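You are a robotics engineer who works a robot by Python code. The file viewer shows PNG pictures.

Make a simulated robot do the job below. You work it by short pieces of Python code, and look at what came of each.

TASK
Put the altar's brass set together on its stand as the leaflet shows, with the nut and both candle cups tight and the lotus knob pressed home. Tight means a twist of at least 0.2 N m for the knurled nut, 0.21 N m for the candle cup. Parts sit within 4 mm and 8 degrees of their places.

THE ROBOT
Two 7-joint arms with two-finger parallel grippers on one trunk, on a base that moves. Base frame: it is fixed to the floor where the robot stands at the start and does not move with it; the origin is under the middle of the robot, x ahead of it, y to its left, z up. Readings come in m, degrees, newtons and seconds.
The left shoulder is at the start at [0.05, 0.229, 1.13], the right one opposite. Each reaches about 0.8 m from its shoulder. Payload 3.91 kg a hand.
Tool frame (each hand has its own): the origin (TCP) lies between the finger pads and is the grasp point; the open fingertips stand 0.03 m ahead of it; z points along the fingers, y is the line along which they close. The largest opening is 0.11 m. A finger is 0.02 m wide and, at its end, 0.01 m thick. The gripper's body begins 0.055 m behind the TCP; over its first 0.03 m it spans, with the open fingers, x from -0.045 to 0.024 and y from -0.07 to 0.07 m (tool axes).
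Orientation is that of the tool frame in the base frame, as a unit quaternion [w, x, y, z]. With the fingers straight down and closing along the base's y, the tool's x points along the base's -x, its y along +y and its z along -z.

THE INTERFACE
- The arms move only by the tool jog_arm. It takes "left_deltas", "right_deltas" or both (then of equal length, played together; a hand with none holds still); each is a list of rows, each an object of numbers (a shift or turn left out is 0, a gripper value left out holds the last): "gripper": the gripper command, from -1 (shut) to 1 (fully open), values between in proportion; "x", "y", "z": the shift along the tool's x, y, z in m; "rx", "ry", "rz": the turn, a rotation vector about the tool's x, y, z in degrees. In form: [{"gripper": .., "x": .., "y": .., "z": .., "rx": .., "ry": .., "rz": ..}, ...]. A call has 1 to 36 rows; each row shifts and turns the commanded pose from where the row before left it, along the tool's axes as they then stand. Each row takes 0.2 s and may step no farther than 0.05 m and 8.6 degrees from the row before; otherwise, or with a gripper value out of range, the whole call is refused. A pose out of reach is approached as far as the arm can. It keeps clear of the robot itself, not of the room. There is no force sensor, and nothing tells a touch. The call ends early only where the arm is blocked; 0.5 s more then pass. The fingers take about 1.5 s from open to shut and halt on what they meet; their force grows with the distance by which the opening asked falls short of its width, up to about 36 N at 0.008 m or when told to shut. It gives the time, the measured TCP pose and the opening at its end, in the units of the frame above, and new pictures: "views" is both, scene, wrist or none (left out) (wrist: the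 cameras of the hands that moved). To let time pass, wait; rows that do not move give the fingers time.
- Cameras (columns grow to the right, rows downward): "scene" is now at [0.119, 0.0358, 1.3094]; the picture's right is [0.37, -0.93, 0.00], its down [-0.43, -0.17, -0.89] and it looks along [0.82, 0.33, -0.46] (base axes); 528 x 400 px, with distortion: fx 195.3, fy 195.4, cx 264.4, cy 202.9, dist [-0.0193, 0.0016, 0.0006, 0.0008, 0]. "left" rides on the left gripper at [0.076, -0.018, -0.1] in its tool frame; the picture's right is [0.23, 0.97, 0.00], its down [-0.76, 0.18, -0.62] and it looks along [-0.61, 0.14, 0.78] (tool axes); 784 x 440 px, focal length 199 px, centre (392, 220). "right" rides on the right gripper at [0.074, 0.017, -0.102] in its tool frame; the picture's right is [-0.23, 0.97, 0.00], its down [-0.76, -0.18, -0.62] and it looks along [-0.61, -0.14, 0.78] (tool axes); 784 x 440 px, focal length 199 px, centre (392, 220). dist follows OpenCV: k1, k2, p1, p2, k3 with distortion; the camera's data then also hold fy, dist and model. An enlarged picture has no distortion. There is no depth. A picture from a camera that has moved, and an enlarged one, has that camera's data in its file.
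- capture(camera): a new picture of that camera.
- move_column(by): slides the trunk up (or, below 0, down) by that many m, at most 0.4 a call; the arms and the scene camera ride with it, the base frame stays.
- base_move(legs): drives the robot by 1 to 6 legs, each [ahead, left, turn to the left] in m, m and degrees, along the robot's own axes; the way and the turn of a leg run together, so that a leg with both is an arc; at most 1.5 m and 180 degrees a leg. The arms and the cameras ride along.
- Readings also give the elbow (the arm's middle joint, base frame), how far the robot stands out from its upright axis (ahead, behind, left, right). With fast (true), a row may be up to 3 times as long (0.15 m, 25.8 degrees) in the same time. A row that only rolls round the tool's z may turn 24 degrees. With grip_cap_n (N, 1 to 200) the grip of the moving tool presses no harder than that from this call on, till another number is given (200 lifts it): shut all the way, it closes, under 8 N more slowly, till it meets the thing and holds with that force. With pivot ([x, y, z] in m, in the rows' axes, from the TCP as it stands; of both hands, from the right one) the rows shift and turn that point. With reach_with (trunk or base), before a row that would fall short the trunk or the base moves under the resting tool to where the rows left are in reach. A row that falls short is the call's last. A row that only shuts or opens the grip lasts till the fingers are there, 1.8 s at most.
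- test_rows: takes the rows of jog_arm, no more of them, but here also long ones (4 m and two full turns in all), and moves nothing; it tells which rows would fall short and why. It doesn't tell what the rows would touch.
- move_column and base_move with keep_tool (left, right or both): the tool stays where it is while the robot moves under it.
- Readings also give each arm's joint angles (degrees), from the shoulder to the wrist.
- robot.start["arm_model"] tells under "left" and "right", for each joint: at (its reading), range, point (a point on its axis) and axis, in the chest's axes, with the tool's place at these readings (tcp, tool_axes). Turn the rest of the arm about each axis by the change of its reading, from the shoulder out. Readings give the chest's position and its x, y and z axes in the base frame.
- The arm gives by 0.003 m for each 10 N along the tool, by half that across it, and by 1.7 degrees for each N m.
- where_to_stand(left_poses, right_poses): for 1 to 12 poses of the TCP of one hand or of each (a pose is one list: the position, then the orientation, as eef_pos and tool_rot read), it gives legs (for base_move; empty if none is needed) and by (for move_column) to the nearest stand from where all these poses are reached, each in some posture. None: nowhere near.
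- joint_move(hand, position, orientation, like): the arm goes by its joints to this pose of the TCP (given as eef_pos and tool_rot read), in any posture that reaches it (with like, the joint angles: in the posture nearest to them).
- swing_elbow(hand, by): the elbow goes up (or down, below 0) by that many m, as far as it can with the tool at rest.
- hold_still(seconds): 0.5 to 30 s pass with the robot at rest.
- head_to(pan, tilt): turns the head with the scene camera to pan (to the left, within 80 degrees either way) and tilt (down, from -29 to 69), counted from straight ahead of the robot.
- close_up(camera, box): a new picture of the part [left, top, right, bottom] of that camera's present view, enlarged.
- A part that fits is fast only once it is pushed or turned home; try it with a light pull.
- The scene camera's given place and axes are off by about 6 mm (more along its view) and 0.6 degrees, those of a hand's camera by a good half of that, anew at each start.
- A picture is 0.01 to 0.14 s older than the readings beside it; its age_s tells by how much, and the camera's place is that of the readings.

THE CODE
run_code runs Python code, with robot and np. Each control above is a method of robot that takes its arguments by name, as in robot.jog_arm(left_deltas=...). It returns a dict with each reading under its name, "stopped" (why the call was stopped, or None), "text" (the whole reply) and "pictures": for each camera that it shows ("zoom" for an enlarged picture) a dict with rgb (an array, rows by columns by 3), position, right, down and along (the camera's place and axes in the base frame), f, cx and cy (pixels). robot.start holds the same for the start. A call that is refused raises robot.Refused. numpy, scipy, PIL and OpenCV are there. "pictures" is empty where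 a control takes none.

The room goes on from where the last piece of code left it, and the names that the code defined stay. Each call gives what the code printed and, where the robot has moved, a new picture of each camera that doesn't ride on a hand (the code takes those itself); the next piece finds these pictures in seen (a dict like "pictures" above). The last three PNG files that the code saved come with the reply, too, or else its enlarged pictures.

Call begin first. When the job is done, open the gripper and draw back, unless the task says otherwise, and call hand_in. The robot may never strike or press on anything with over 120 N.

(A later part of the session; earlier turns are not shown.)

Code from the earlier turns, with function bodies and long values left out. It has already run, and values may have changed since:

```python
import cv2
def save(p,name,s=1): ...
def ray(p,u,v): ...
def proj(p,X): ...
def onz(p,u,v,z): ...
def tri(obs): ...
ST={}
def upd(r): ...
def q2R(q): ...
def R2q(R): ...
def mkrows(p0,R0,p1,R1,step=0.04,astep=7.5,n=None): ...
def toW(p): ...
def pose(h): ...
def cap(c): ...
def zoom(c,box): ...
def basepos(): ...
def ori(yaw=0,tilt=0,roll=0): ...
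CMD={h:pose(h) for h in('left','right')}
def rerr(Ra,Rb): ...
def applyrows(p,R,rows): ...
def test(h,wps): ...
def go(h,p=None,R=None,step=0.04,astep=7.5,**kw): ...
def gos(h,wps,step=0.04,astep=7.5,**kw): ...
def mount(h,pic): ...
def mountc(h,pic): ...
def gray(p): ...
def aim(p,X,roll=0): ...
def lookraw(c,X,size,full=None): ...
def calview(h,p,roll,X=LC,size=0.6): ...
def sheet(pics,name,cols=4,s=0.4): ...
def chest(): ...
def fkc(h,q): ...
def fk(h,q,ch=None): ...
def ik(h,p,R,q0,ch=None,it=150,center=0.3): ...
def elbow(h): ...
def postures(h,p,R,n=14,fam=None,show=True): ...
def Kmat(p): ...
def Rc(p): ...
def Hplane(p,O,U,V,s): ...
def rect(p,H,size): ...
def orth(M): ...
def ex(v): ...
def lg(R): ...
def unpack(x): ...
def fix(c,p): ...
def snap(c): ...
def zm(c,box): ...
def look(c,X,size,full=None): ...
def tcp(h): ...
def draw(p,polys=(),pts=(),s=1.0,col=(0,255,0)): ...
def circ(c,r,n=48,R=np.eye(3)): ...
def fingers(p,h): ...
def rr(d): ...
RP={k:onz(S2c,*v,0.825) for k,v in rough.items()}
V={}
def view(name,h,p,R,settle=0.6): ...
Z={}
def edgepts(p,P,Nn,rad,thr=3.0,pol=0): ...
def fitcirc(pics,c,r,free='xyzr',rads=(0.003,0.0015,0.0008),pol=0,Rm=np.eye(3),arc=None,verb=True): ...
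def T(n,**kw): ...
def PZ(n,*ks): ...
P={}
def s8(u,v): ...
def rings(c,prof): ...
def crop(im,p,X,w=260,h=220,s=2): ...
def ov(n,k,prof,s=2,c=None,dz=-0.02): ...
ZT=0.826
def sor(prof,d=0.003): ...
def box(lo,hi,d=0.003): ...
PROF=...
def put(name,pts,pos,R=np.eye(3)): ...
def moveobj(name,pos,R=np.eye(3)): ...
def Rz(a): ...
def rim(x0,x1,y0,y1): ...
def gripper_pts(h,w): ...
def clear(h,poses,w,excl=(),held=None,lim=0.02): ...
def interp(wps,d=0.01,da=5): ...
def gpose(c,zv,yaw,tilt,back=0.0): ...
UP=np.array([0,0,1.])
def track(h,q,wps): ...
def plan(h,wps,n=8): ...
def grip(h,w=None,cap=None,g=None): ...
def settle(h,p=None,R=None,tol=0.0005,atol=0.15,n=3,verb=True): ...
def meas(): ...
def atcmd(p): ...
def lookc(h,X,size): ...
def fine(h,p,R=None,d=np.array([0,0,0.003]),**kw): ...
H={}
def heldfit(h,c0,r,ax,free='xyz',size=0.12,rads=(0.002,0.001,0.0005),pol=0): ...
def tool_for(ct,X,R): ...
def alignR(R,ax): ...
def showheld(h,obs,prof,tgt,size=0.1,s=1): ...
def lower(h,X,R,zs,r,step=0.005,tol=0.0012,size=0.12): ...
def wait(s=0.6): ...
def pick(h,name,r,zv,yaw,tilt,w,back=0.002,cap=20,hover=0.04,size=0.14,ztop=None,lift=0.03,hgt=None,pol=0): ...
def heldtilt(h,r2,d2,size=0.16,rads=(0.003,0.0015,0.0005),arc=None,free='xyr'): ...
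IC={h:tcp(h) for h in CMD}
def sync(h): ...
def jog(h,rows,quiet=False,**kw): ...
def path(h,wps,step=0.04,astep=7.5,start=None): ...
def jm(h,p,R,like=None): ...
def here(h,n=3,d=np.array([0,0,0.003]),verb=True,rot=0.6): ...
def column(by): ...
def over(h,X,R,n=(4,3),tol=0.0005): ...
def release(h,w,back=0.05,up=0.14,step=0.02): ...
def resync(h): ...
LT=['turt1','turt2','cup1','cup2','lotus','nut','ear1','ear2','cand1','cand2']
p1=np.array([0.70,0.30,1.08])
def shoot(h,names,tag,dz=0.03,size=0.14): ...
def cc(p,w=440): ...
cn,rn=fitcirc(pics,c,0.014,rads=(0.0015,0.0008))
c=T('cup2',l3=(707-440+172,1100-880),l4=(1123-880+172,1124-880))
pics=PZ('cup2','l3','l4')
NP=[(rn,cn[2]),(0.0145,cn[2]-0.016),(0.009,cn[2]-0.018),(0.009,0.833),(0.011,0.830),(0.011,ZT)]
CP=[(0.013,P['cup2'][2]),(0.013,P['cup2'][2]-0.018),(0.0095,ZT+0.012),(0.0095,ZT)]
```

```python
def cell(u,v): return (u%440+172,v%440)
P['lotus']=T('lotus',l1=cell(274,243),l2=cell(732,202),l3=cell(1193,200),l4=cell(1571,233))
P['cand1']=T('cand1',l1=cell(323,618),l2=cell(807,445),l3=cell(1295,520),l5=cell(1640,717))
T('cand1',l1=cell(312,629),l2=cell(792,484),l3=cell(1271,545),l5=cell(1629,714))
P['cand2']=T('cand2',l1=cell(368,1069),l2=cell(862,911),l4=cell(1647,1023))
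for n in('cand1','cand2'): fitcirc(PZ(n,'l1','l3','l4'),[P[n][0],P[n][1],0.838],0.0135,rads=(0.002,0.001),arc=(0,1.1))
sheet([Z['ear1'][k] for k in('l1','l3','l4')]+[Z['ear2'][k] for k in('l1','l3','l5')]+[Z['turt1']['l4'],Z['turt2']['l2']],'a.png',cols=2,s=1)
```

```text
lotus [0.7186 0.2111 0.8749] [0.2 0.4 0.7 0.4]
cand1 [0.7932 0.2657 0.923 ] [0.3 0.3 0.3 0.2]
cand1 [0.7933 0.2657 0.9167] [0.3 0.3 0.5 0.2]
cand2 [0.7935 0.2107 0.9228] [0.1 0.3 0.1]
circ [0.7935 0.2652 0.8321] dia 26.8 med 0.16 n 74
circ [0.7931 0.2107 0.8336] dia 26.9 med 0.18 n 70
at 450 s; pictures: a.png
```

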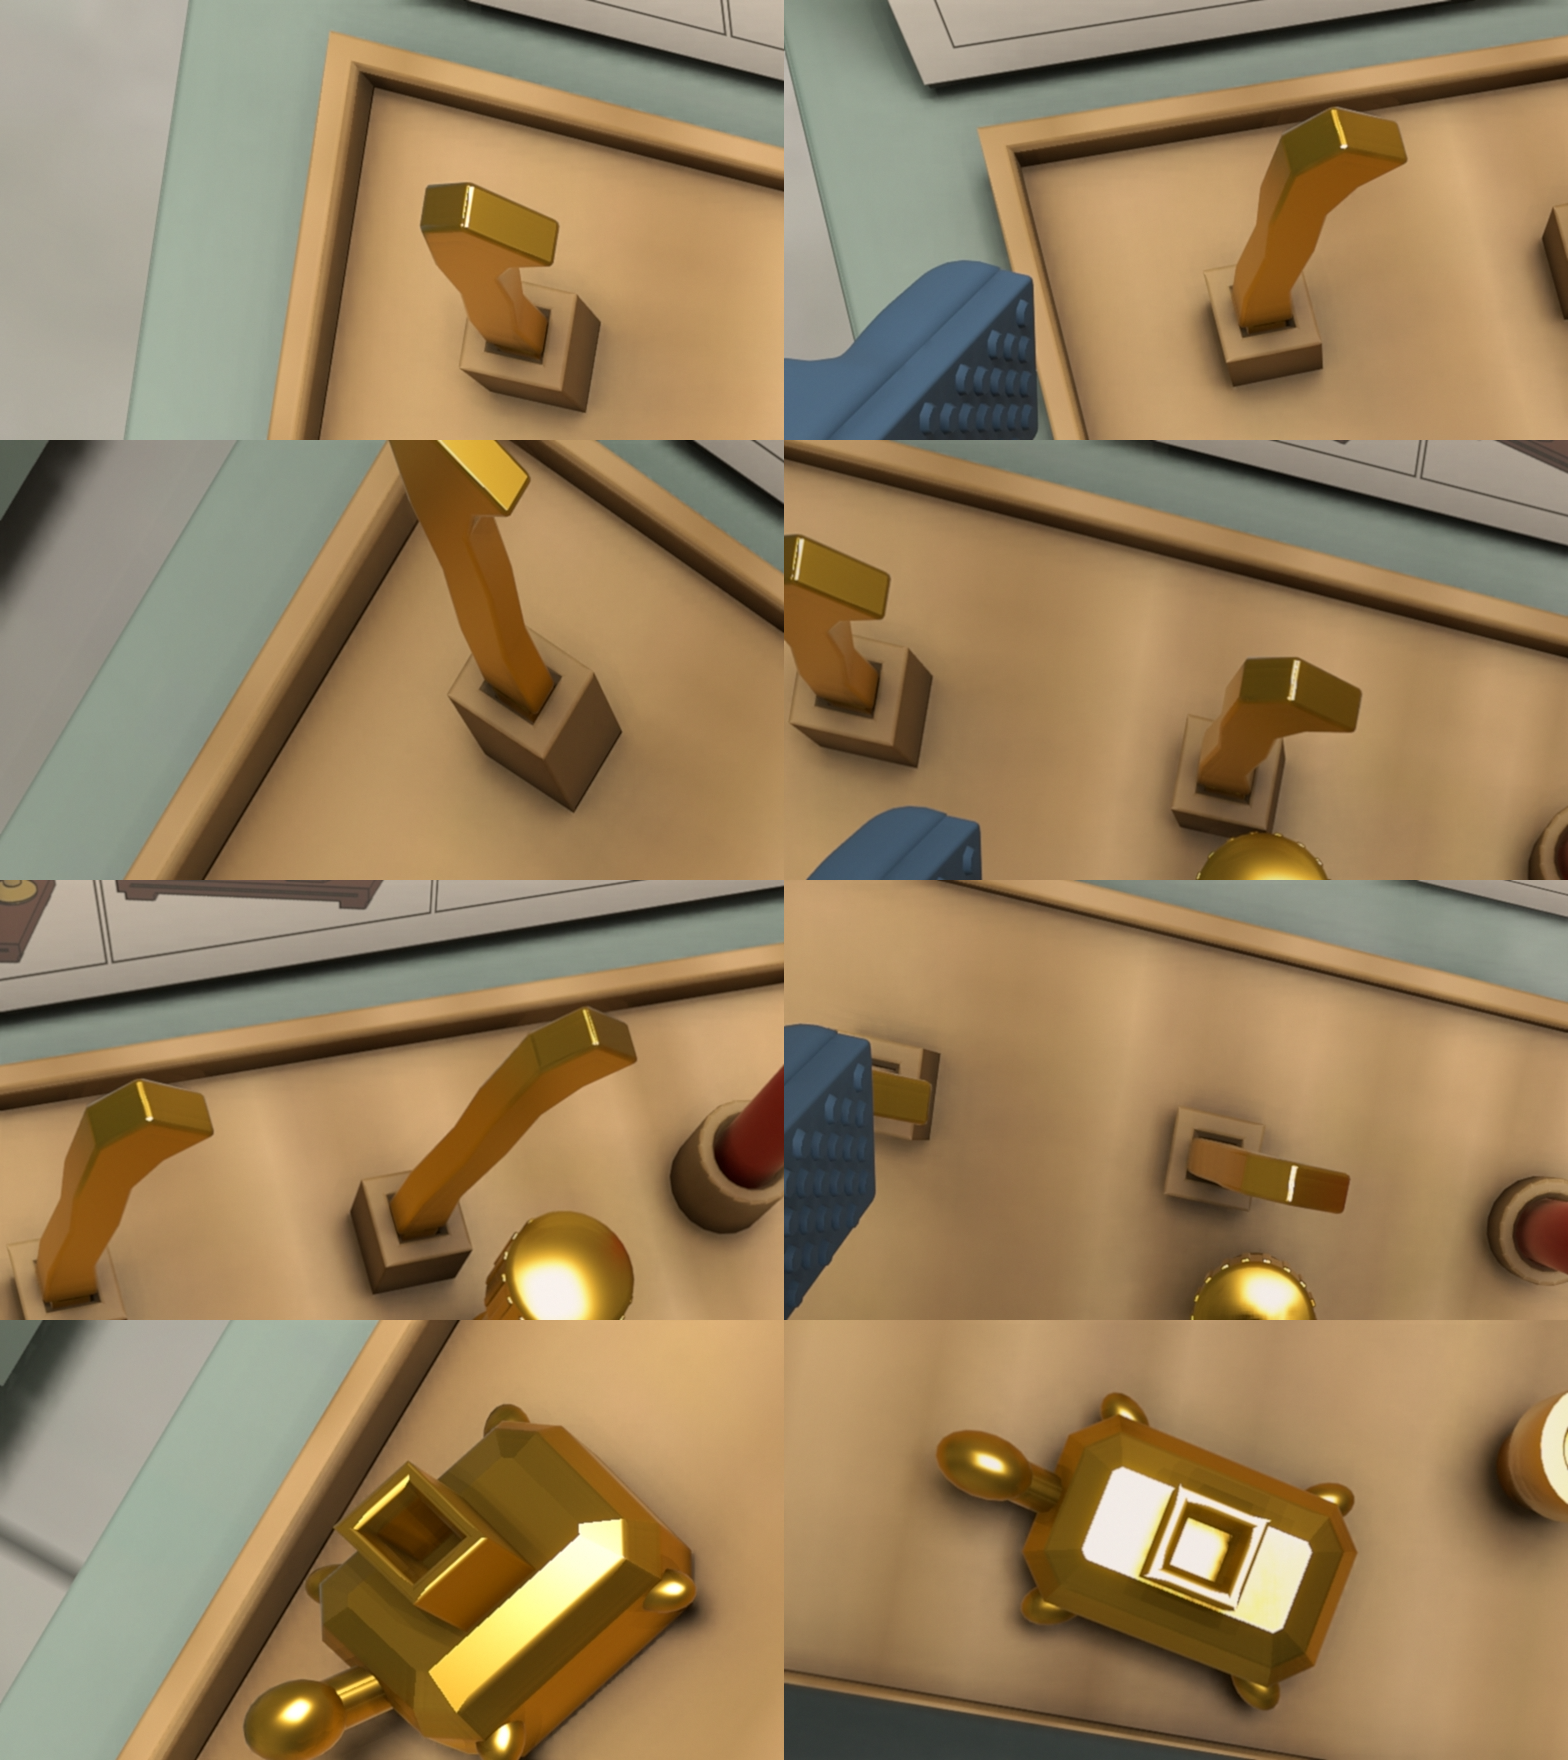

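```python
e1=[T('ear1',l1=(471,184),l3=(550,109)),T('ear1',l1=(465,228),l3=(560,148)),T('ear1',l1=(558,222),l3=(615,121)),T('ear1',l1=(553,264),l3=(623,160),l4=(510,75))]
h1=[T('ear1',l1=(460,366),l3=(440,360),l4=(448,254)),T('ear1',l1=(560,387),l3=(537,343),l4=(540,318)),T('ear1',l1=(579,294),l4=(593,232))]
e2=[T('ear2',l1=(513,218),l3=(586,129),l5=(511,286)),T('ear2',l1=(508,259),l3=(596,164),l5=(507,321))]
h2=[T('ear2',l1=(388,370),l3=(378,387),l5=(381,314)),T('ear2',l1=(485,389),l3=(469,371),l5=(467,330))]
P['turt1']=onz(Z['turt1']['l4'],411,210,0.86); P['turt2']=onz(Z['turt2']['l2'],424,226,0.86); print(P['turt1'],P['turt2'])
```

```text
ear1 [0.7976 0.4131 0.908 ] [0.4 0.4]
ear1 [0.7907 0.4131 0.9077] [0.2 0.2]
ear1 [0.7972 0.4018 0.9016] [0.3 0.3]
ear1 [0.7912 0.4019 0.8998] [0.5 0.5 0.6]
ear1 [0.7848 0.4409 0.8415] [0.3 0.3 0.5]
ear1 [0.7843 0.42   0.8422] [0.6 0.6 0.2]
ear1 [0.8052 0.4195 0.8423] [0.2 0.2]
ear2 [0.797  0.3332 0.9083] [0.5 0.4 0.3]
ear2 [0.7905 0.3329 0.9077] [0.4 0.2 0.4]
ear2 [0.7837 0.361  0.8405] [0.1 1.  1. ]
ear2 [0.7839 0.3396 0.8405] [0.5 0.3 0.5]
[0.678  0.4351 0.86  ] [0.6256 0.2807 0.86  ]
at 450 s; pictures: none, as the robot has not moved
```

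```python
PROF.update(nut=[(0.011,0),(0.011,0.003),(0.009,0.006),(0.009,0.034),(0.014,0.036),(0.014,0.050),(0.002,0.052)],
 cup=[(0.0095,0),(0.0095,0.012),(0.014,0.017),(0.014,0.035),(0.009,0.035)],
 cand=[(0.008,0),(0.008,0.084),(0.003,0.091),(0.001,0.097)],
 lotus=[(0.004,0),(0.004,0.012),(0.009,0.013),(0.0135,0.028),(0.002,0.049)])
for n,k in dict(nut='nut',cup1='cup',cup2='cup',cand1='cand',cand2='cand',lotus='lotus').items(): put(n,sor(PROF[k]),[P[n][0],P[n][1],ZT])
EAR=np.vstack([box([-.004,-.006,0],[.004,.006,.03]),box([-.004,-.016,.03],[.004,.004,.07]),box([-.004,-.029,.066],[.004,-.005,.082])])
put('ear1',EAR,[0.7945,0.430,ZT]); put('ear2',EAR,[0.794,0.350,ZT])
put('holders',np.vstack([box([0.784,y-.0105,ZT],[0.805,y+.0105,0.8415]) for y in(0.43,0.35)]+[sor([(0.0135,0),(0.0135,0.014)])+[0.7934,y,ZT] for y in(0.2655,0.2107)]+[sor([(0.009,0),(0.009,0.013)])+[0.7186,0.2111,ZT]]),[0,0,0])
TURT=np.vstack([box([-.032,-.02,0],[.032,.02,.02]),box([-.009,-.009,.02],[.009,.009,.034]),box([.03,-.006,.01],[.056,.006,.024])])
put('turt1',TURT,[0.678,0.4351,ZT],Rz(170)); put('turt2',TURT,[0.6256,0.2807,ZT],Rz(80))
P['nut']=np.array([0.762,0.3343,0.8758])
pg,Rg=gpose(P['nut'],0.8605,0,0,0.01)
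print(clear('left',interp([(pg+0.1*UP,Rg),(pg,Rg)]),0.044))
pl=np.array([P['rodC'][0],P['rodC'][1],0.8975+(pg[2]-ZT)])
print(clear('left',[(pl,ori(a,0)) for a in range(0,360,30)],0.036))
go('left',pg+0.14*UP,Rg); resync('left'); grip('left',0.044)
print(test('left',[(pg,Rg),(pg+0.2*UP,Rg),(pl+0.12*UP,ori(-30,0)),(pl,ori(-30,0))]))
ims=pick('left','nut',0.01345,0.8605,0,0,0.044,back=0.01,hgt=0.05,cap=20,lift=0.03,hover=0.04,size=0.12)
ims.append(heldtilt('left',0.011,0.0475,size=0.12,rads=(0.002,0.001,0.0005),arc=(0.0,1.1)))
sheet(ims,'a.png',cols=2,s=1)
```

```text
{'fing-ear2': np.float64(17.2), 'fing-nut': np.float64(7.8)}
{'fing-bowl': np.float64(3.8)}
left at [0.7613 0.3344 1.0311] err mm [-0.7  0.1  0.6] deg [-0.02 -0.11 -0.  ] open 0.11 t 451.1
left jm [0.7619 0.3341 1.0418] [-0.1 -0.2  1.3] [-0.03 -0.23  0.11] [81.9, 50.2, -62.3, 67.5, -103.6, 107.4, 14.0] None t 451.7
left opening 0.0436 None
every row is in reach
left at [0.7621 0.337  0.9297] err mm [ 0.1  2.7 -0.8] deg [-0.02 -0.11  0.11] open 0.0436 t 454.2
circ [0.7609 0.3328 0.8758] dia 26.9 med 0.07 n 57
circ [0.7606 0.3342 0.8747] dia 26.9 med 0.03 n 58
left at [0.7611 0.3353 0.8883] err mm [ 0.5  1.1 -1.1] deg [ 0.1  -0.13  0.11] open 0.0436 t 457.3
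  held [-0.23  0.34 14.89] dia 26.9 moved [ 0.94  0.48 -0.39]
left opening 0.0263 None
  held [-0.38  0.07 15.2 ] dia 26.9 moved [-0.15  0.27 -0.31]
left at [0.7609 0.334  0.9206] err mm [ 0.3 -0.2  1.2] deg [-0.03 -0.23 -0.  ] open 0.0263 t 461.3
  held [ 1.42  0.02 12.72] dia 26.9 moved [1.79 0.05 2.49]
  lower circle off [-0.05  0.26  0.  ] dia 21.34 deg [-0.06  0.31]
at 462 s; pictures: scene, a.png
```

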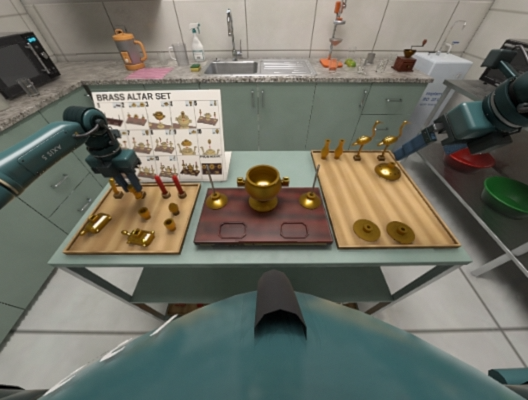

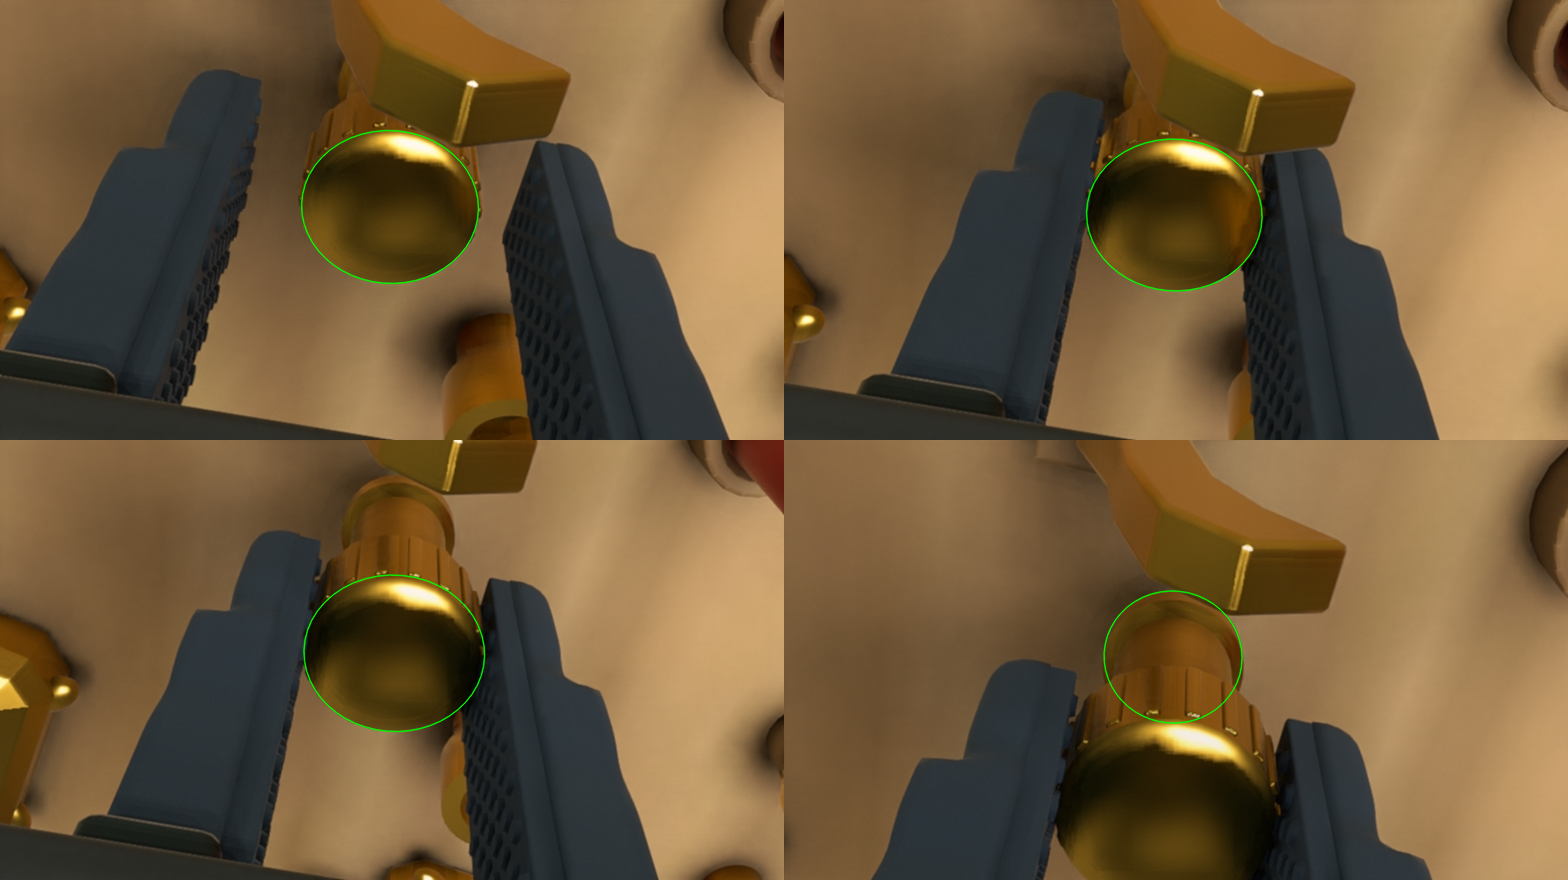

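```python
H['left']['ct']=np.array([-0.3,0.1,15.1])/1000; H['left']['ax']=np.array([0,0,-1.])
ct=H['left']['ct']
p,R=CMD['left']
gos('left',[(p+0.17*UP,R),([0.742,-0.065,1.09],ori(-30,0)),([0.742,-0.065,1.06],ori(-30,0))],step=0.025,astep=5)
print(ST['left_joint angles'],ST["left joints allow a turn about the tool's z of"])
NPr=[(0.01345,0),(0.011,0.0475),(0.011,0.050)]
ims=[];RO=[]
for yaw in(-30,-120,-80,10,60,100):
    go('left',None,ori(yaw,0),quiet=True); wait()
    t,R=tcp('left'); z=look('scene',t+R@ct-0.03*UP,0.05); RO.append((yaw,z,t,R))
    ims.append(draw(z,[circ(t+R@(ct+[0,0,d]),r) for r,d in NPr],s=2)[150:650,328:728])
    print(yaw,t,ST['left_joint angles'])
sheet(ims,'a.png',cols=3,s=1.4)
```

```text
left at [ 0.7426 -0.0644  1.0581] err mm [ 0.6  0.6 -1.9] deg [ 0.15  0.06 -0.01] open 0.0263 t 467.3
[97.1, 7.7, -84.4, 66.3, -86.1, 98.8, 29.3] [200.0, -140.0]
-30 [ 0.7426 -0.0639  1.0585] [97.1, 7.7, -84.4, 66.2, -86.1, 98.9, 29.2]
-120 [ 0.7412 -0.0647  1.0595] [96.6, 7.5, -83.1, 66.1, -87.2, 99.8, -60.5]
-80 [ 0.7422 -0.0647  1.0599] [96.8, 7.4, -83.7, 65.7, -86.7, 99.6, -21.3]
10 [ 0.7422 -0.0656  1.0595] [97.7, 7.6, -85.1, 66.1, -85.4, 98.5, 69.2]
60 [ 0.7435 -0.0642  1.0604] [98.4, 7.6, -86.2, 65.8, -84.3, 98.0, 118.9]
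100 [ 0.7419 -0.0639  1.0594] [98.9, 7.8, -87.2, 66.2, -83.3, 97.2, 158.9]
at 482 s; pictures: scene, a.png
```

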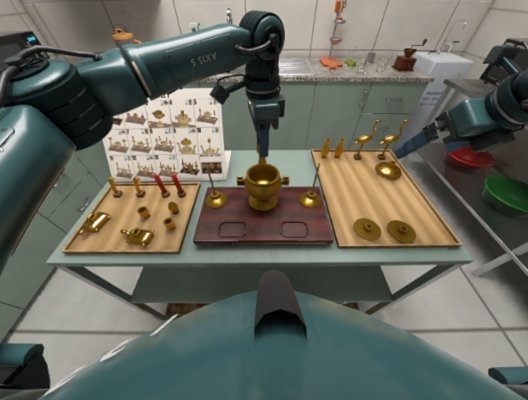

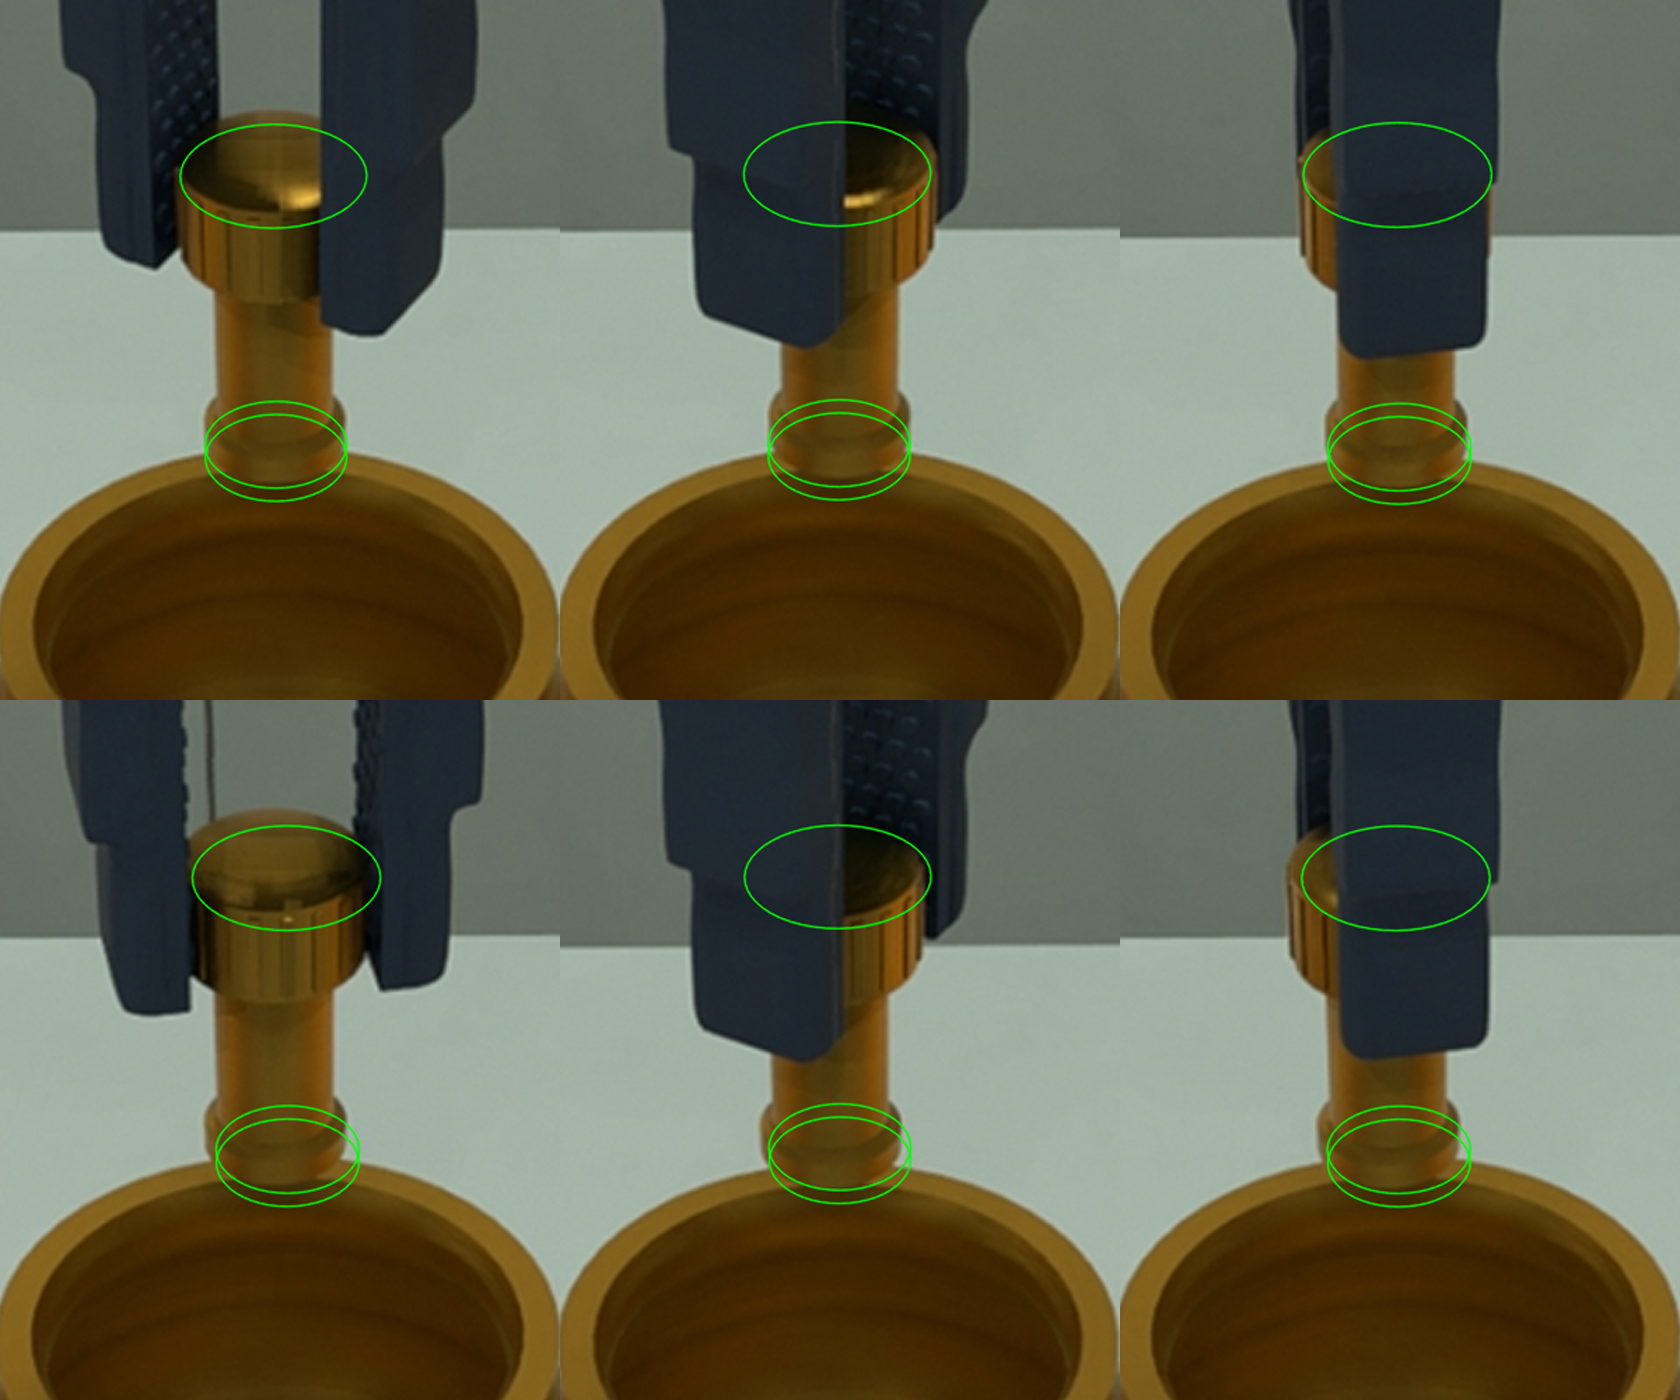

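```python
H['left']['ct']=np.array([0.3,0.1,15.1])/1000; ct=H['left']['ct']
Rn=ori(100,0)
z=look('left',P['rodC'],0.06); c,r=fitcirc([z],P['rodC'],0.003,free='xy',rads=(0.0015,0.0007)); im0=draw(z,[circ(c,0.003)])
over('left',P['rodC']+[0,0,0.05+0.004],Rn)
t,R=tcp('left'); z=look('left',t+R@ct-0.04*UP,0.12); t,R=z['tcp']
cb,_=fitcirc([z],[0.7415,-0.0652,0.9615],0.03945,free='xy'); print('nut - bowl',(t+R@ct-cb)*1000)
s=look('scene',t+R@ct,0.1)
sheet([im0,draw(z,[circ(t+R@(ct+[0,0,d]),r) for r,d in NPr]+[(circ(cb,0.03945),(255,0,255))]),s],'a.png',cols=2,s=1.2)
```

```text
circ [ 0.741  -0.065   0.9165] dia 6.0 med 0.04 n 72
  bias [ 0.2  1.4 -1. ] [-0.01  0.15 -0.12] sd [0.4 0.9 0.4]
  part off [ 0.2  1.4 -1. ] tilt [0.15 0.01]
  bias [-0.2 -0.1  0.6] [-0.08  0.11 -0.13] sd [1.1 0.6 0.2]
  part off [-0.2 -0.2  0.6] tilt [0.11 0.08]
circ [ 0.7414 -0.0642  0.9615] dia 78.9 med 0.03 n 39
nut - bowl [ 0.772  -0.1289  9.2708]
at 494 s; pictures: scene, a.png
```

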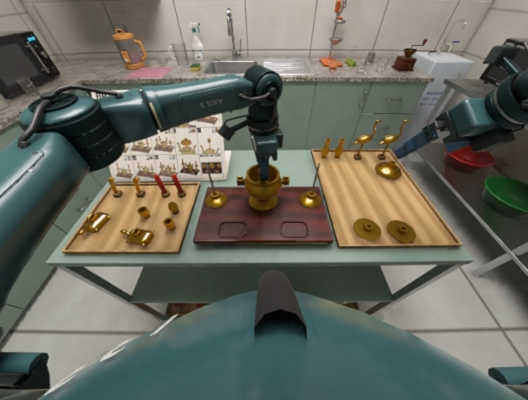

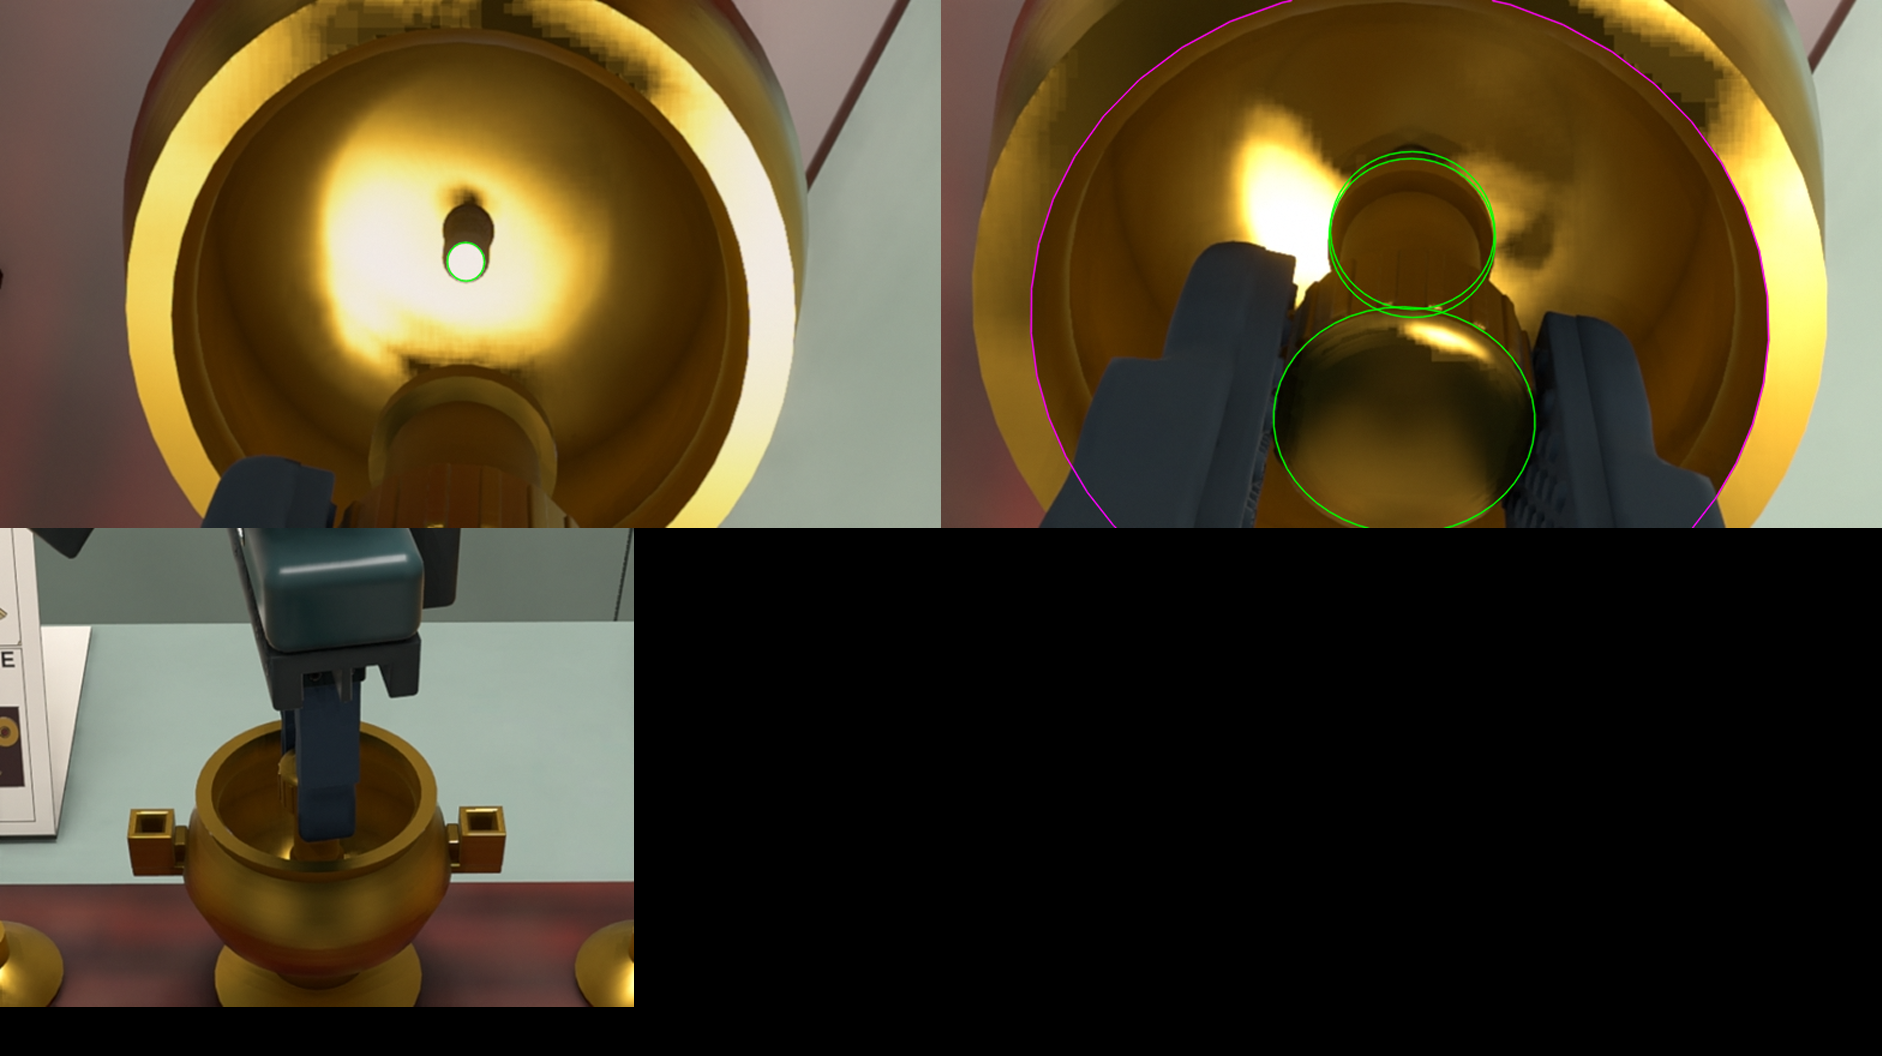

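```python
CB=np.array([0.7415,-0.0650,0.9615])
def bowlrel(h):
    z=look(h,CB,0.2); t,R=z['tcp']
    c,_=fitcirc([z],CB,0.03945,free='xyz',verb=False,rads=(0.002,0.001,0.0004))
    return t-c,z
XN=np.array([0.7415,-0.0650])
def nutpose(zb,yaw): R=ori(yaw,0); return tool_for(H['left']['ct'],[XN[0],XN[1],zb+0.05],R),R
for zb in (0.9185,0.9160,0.9135,0.9115,0.9095,0.9075):
    go('left',*nutpose(zb,100),step=0.003,quiet=True); wait()
    d,z=bowlrel('left'); zt=d[2]+CB[2]-0.0151-0.05
    print('cmd bottom',zb,'seen',round(zt,4),'lag',round((zt-zb)*1000,2),'xy',np.round(d[:2]*1000,2),'read',np.round((z['tcp'][0]-CMD['left'][0])*1000,1))
    if zb==0.9185: lag0=zt-zb
    if zt-zb-lag0>0.0013: break
save(z,'a.png',1.5)
```

```text
cmd bottom 0.9185 seen 0.9184 lag -0.11 xy [-0.15 -1.09] read [-0.8 -0.1  0.5]
cmd bottom 0.916 seen 0.9159 lag -0.11 xy [-0.18 -1.13] read [-0.6  0.4  0.3]
cmd bottom 0.9135 seen 0.9135 lag 0.01 xy [-0.17 -1.13] read [ 0.1 -0.9 -0. ]
cmd bottom 0.9115 seen 0.9113 lag -0.25 xy [-0.03 -1.13] read [-0.3  0.3 -1. ]
cmd bottom 0.9095 seen 0.9097 lag 0.25 xy [-0.03 -1.17] read [-0.  -0.7  0.5]
cmd bottom 0.9075 seen 0.9074 lag -0.12 xy [ 0.01 -1.15] read [ 0.2  0.2 -0.3]
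at 501 s; pictures: scene, a.png
```

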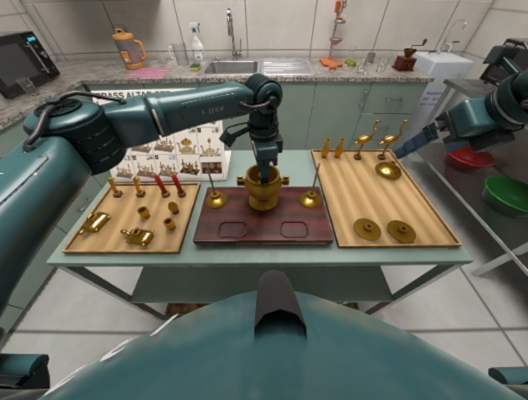

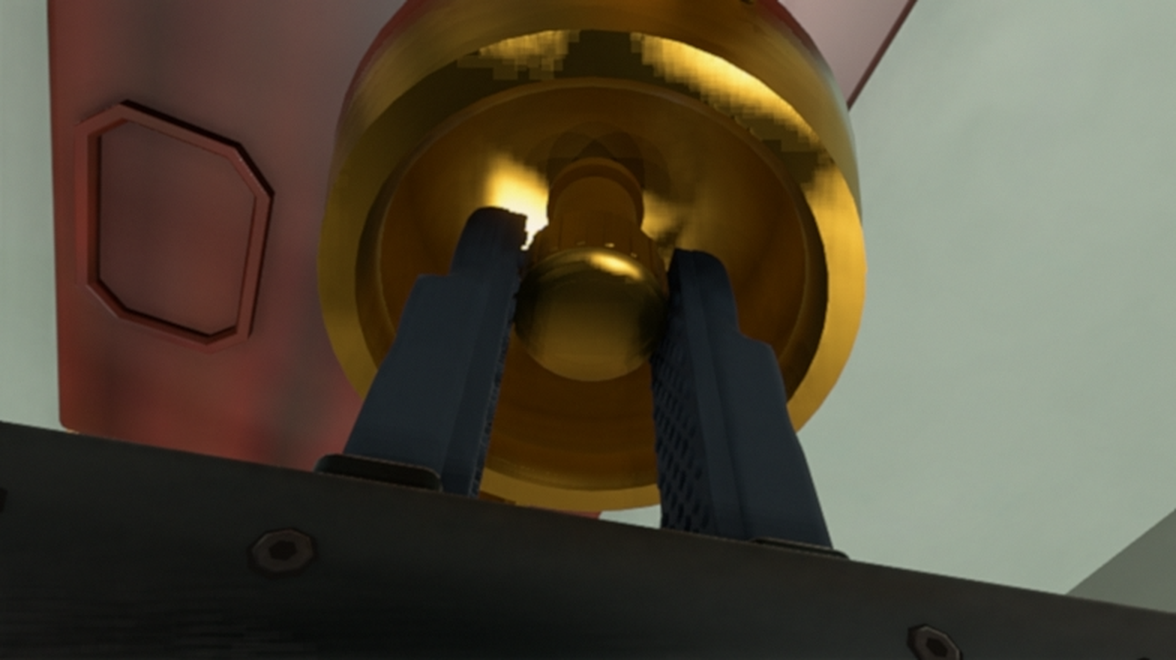

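```python
for zb in (0.9055,0.9035,0.9015,0.8995,0.8975,0.8955):
    go('left',*nutpose(zb,100),step=0.003,quiet=True); wait()
    d,z=bowlrel('left'); zt=d[2]+CB[2]-0.0151-0.05
    print('cmd bottom',zb,'seen',round(zt,4),'lag',round((zt-zb)*1000,2),'xy',np.round(d[:2]*1000,2),'read',np.round((z['tcp'][0]-CMD['left'][0])*1000,1))
    if zt-zb>0.001: break
save(z,'a.png',1.5)
```

```text
cmd bottom 0.9055 seen 0.9059 lag 0.42 xy [ 0.02 -1.18] read [-0.1 -0.8  0.8]
cmd bottom 0.9035 seen 0.9039 lag 0.43 xy [ 0.1  -1.25] read [ 0.3 -0.2 -0.1]
cmd bottom 0.9015 seen 0.9021 lag 0.58 xy [ 0.12 -0.72] read [-0.2  0.   0. ]
cmd bottom 0.8995 seen 0.9021 lag 2.6 xy [ 0.1  -0.74] read [-0.2  0.   2. ]
at 506 s; pictures: scene, a.png
```

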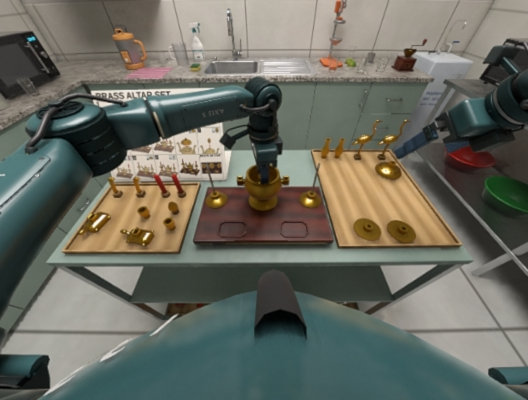

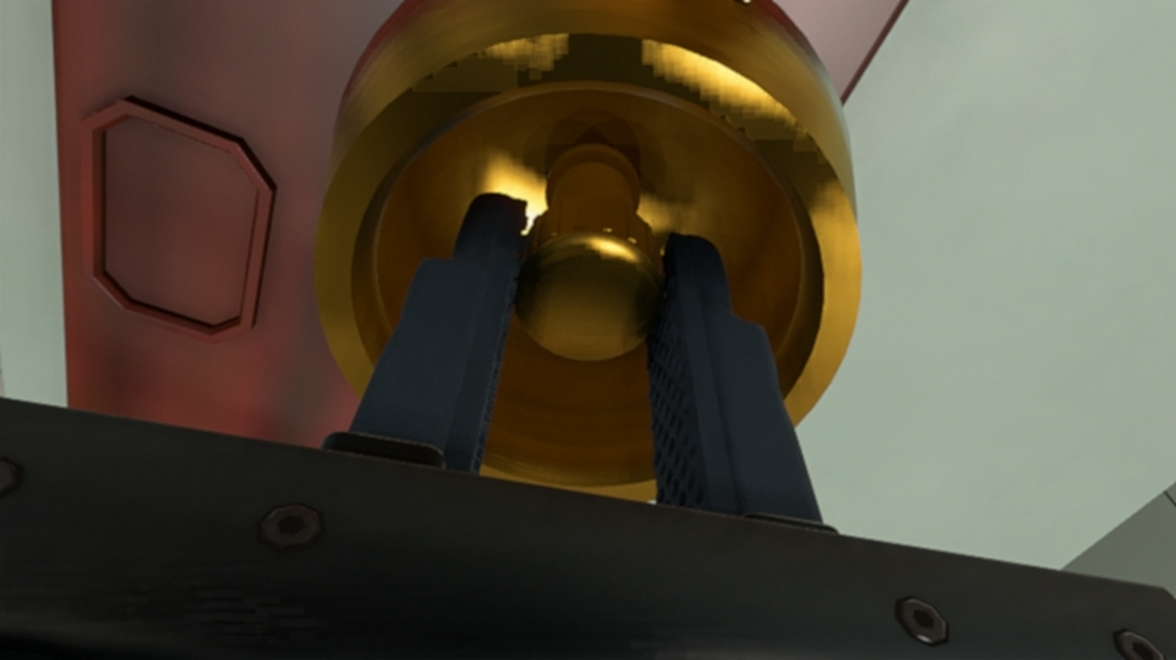

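```python
YAW={'left':100.}
def yawlag(h,R): return np.degrees(lg(R@IC[h][1].T))[2]
def turn(h,posefn,y1,z0,z1,da=7.5,**kw):
    y0=YAW[h]; n=int(np.ceil(abs(y1-y0)/da)); wps=[posefn(z0+(z1-z0)*t,y0+(y1-y0)*t) for t in np.linspace(0,1,n+1)[1:]]
    YAW[h]=y1; return gos(h,wps,astep=8.5,quiet=True,**kw)
def sockyaw():
    s=look('scene',[0.7415,-0.065,0.9435],0.2); g=cv2.cvtColor(s['rgb'],cv2.COLOR_RGB2GRAY); out=[]
    for sg in(1,-1):
        u,v=proj(s,[0.7414,-0.065+sg*0.0642,0.935]).astype(int); out.append(s['rgb'][v-45:v+45,u-40:u+40])
    return np.hstack(out)
def nutstat(tag=''):
    wait(); d,z=bowlrel('left'); zt=d[2]+CB[2]-0.0651
    print(tag,'yaw',YAW['left'],'bottom',round(zt,5),'lag z',round((d[2]+CB[2]-CMD['left'][0][2])*1000,2),'xy',np.round(d[:2]*1000,2),'rot lag',np.round(rerr(z['tcp'][1],IC['left'][1]),2),'open',ST['left_opening'],'j7',ST['left_joint angles'][6])
    t,R=z['tcp']; n=look('left',t+R@np.array([0.005,0,0.02]),0.05)
    return zt,n['rgb'][60:330,220:560]
ims=[nutstat()[1]]; sk=[sockyaw()]
zc=0.8995
for y in(40,-40,-130,-220):
    turn('left',nutpose,y,zc,zc); zt,im=nutstat(); ims.append(im); sk.append(sockyaw())
sheet(ims,'a.png',cols=5,s=1.15); sheet(sk,'b.png',cols=5,s=2.4)
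```

```text
yaw 100.0 bottom 0.90207 lag z 2.57 xy [ 0.1  -0.76] rot lag [-0.17 -0.03  0.01] open 0.0261 j7 160.7
 yaw 40 bottom 0.90183 lag z 2.33 xy [-0.53 -0.72] rot lag [-0.02  0.12  0.14] open 0.0261 j7 100.8
 yaw -40 bottom 0.90148 lag z 1.98 xy [-0.66  0.1 ] rot lag [0.14 0.27 0.2 ] open 0.0261 j7 20.8
 yaw -130 bottom 0.90117 lag z 1.67 xy [0.08 0.32] rot lag [ 0.24 -0.17 -0.05] open 0.0261 j7 -69.3
 yaw -220 bottom 0.9009 lag z 1.4 xy [ 0.31 -0.33] rot lag [-0.07 -0.09  0.07] open 0.0261 j7 -159.3
at 518 s; pictures: scene, a.png, b.png
```

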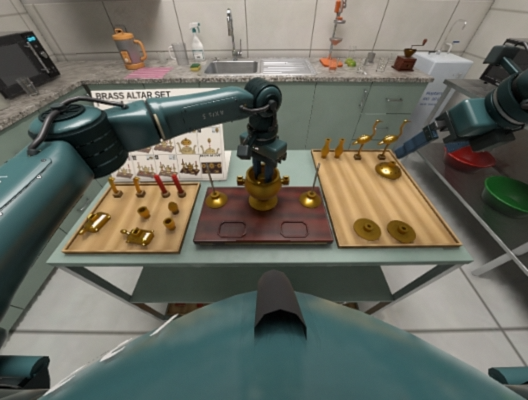

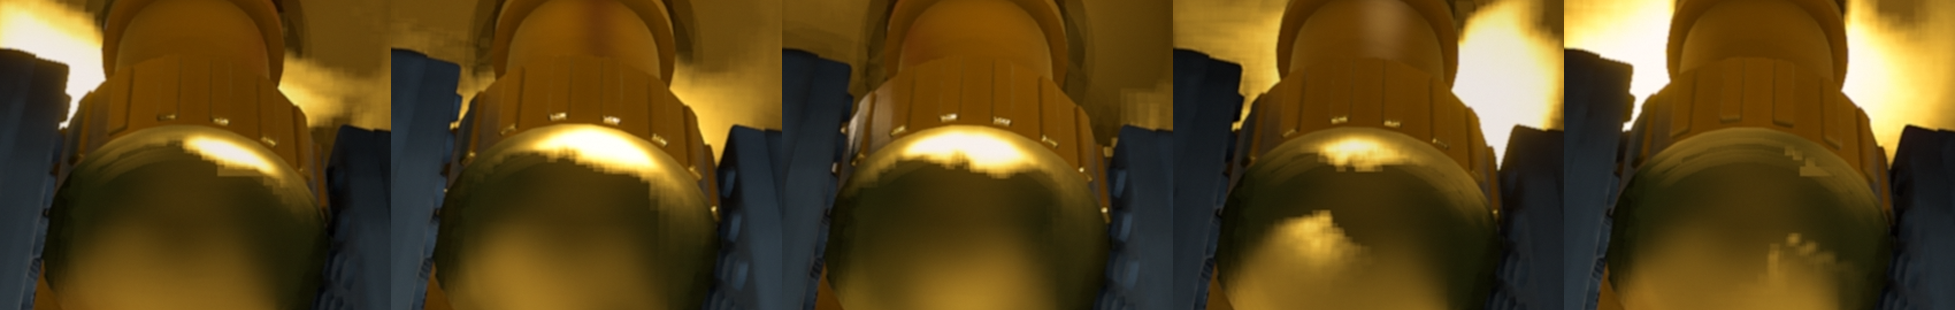

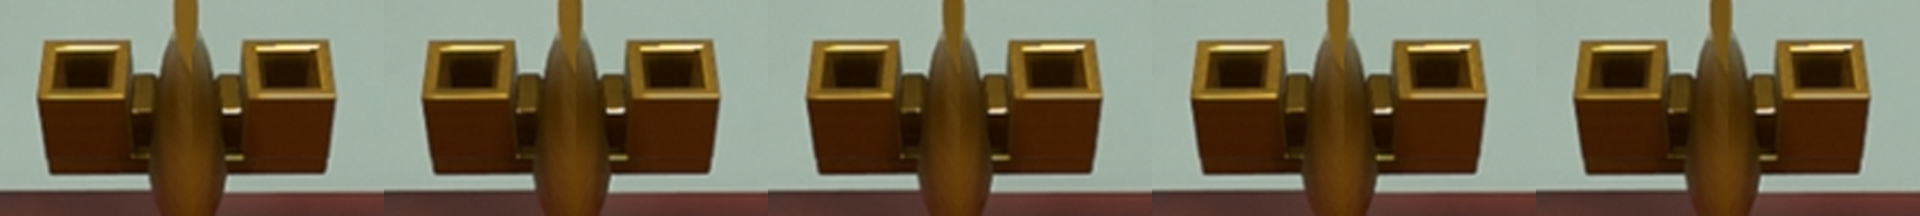

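```python
PITCH=0.00125
def rewind(h,posefn,zb,w,cap,y=100):
    go(h,*posefn(zb+0.002,YAW[h]),quiet=True) if False else None
    grip(h,w); 
    p,R=CMD[h]; fine(h,*posefn(zb,YAW[h]),quiet=True)
    turn(h,posefn,y,zb,zb); wait(); grip(h,g=-1,cap=cap); wait()
zb=0.9009
for k in range(2):
    rewind('left',nutpose,zb,0.034,15)
    zt,im=nutstat('regrip'); ims=[im]; zc=zb
    for y in(20,-60,-140,-220):
        z1=zc-PITCH*80/360; turn('left',nutpose,y,zc,z1); zc=z1; zt,im=nutstat(); ims.append(im)
    zb=zc
    sheet(ims,'ab'[k]+'.png',cols=5,s=1.15)
save(sockyaw(),'c.png',2.4); print(zb)
```

```text
left opening 0.034 None
left opening 0.0259 None
regrip yaw 100 bottom 0.90131 lag z 0.41 xy [-0.25  0.22] rot lag [0.23 0.11 0.11] open 0.0259 j7 160.7
 yaw 20 bottom 0.90073 lag z 0.11 xy [-0.98 -0.63] rot lag [ 0.15  0.04 -0.22] open 0.0259 j7 80.7
 yaw -60 bottom 0.90053 lag z 0.18 xy [-0.46  0.09] rot lag [0.09 0.11 0.17] open 0.0258 j7 0.8
 yaw -140 bottom 0.90033 lag z 0.27 xy [0.04 0.12] rot lag [ 0.13 -0.06  0.21] open 0.0258 j7 -79.1
 yaw -220 bottom 0.90008 lag z 0.3 xy [ 0.23 -0.23] rot lag [-0.17  0.05  0.1 ] open 0.0258 j7 -159.3
left opening 0.0338 None
left opening 0.0263 None
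regrip yaw 100 bottom 0.90109 lag z 1.3 xy [-0.21  0.3 ] rot lag [0.16 0.06 0.1 ] open 0.0262 j7 160.7
 yaw 20 bottom 0.90051 lag z 1.0 xy [-0.79 -0.54] rot lag [-0.04  0.11 -0.34] open 0.0262 j7 80.4
 yaw -60 bottom 0.90032 lag z 1.09 xy [-0.55  0.3 ] rot lag [0.2  0.23 0.03] open 0.0262 j7 0.5
 yaw -140 bottom 0.90015 lag z 1.19 xy [0.26 0.25] rot lag [0.11 0.2  0.06] open 0.0262 j7 -79.5
 yaw -220 bottom 0.8999 lag z 1.22 xy [ 0.32 -0.44] rot lag [ 0.06 -0.09 -0.05] open 0.0262 j7 -159.3
0.8986777777777775
at 571 s; pictures: scene, a.png, b.png, c.png
```

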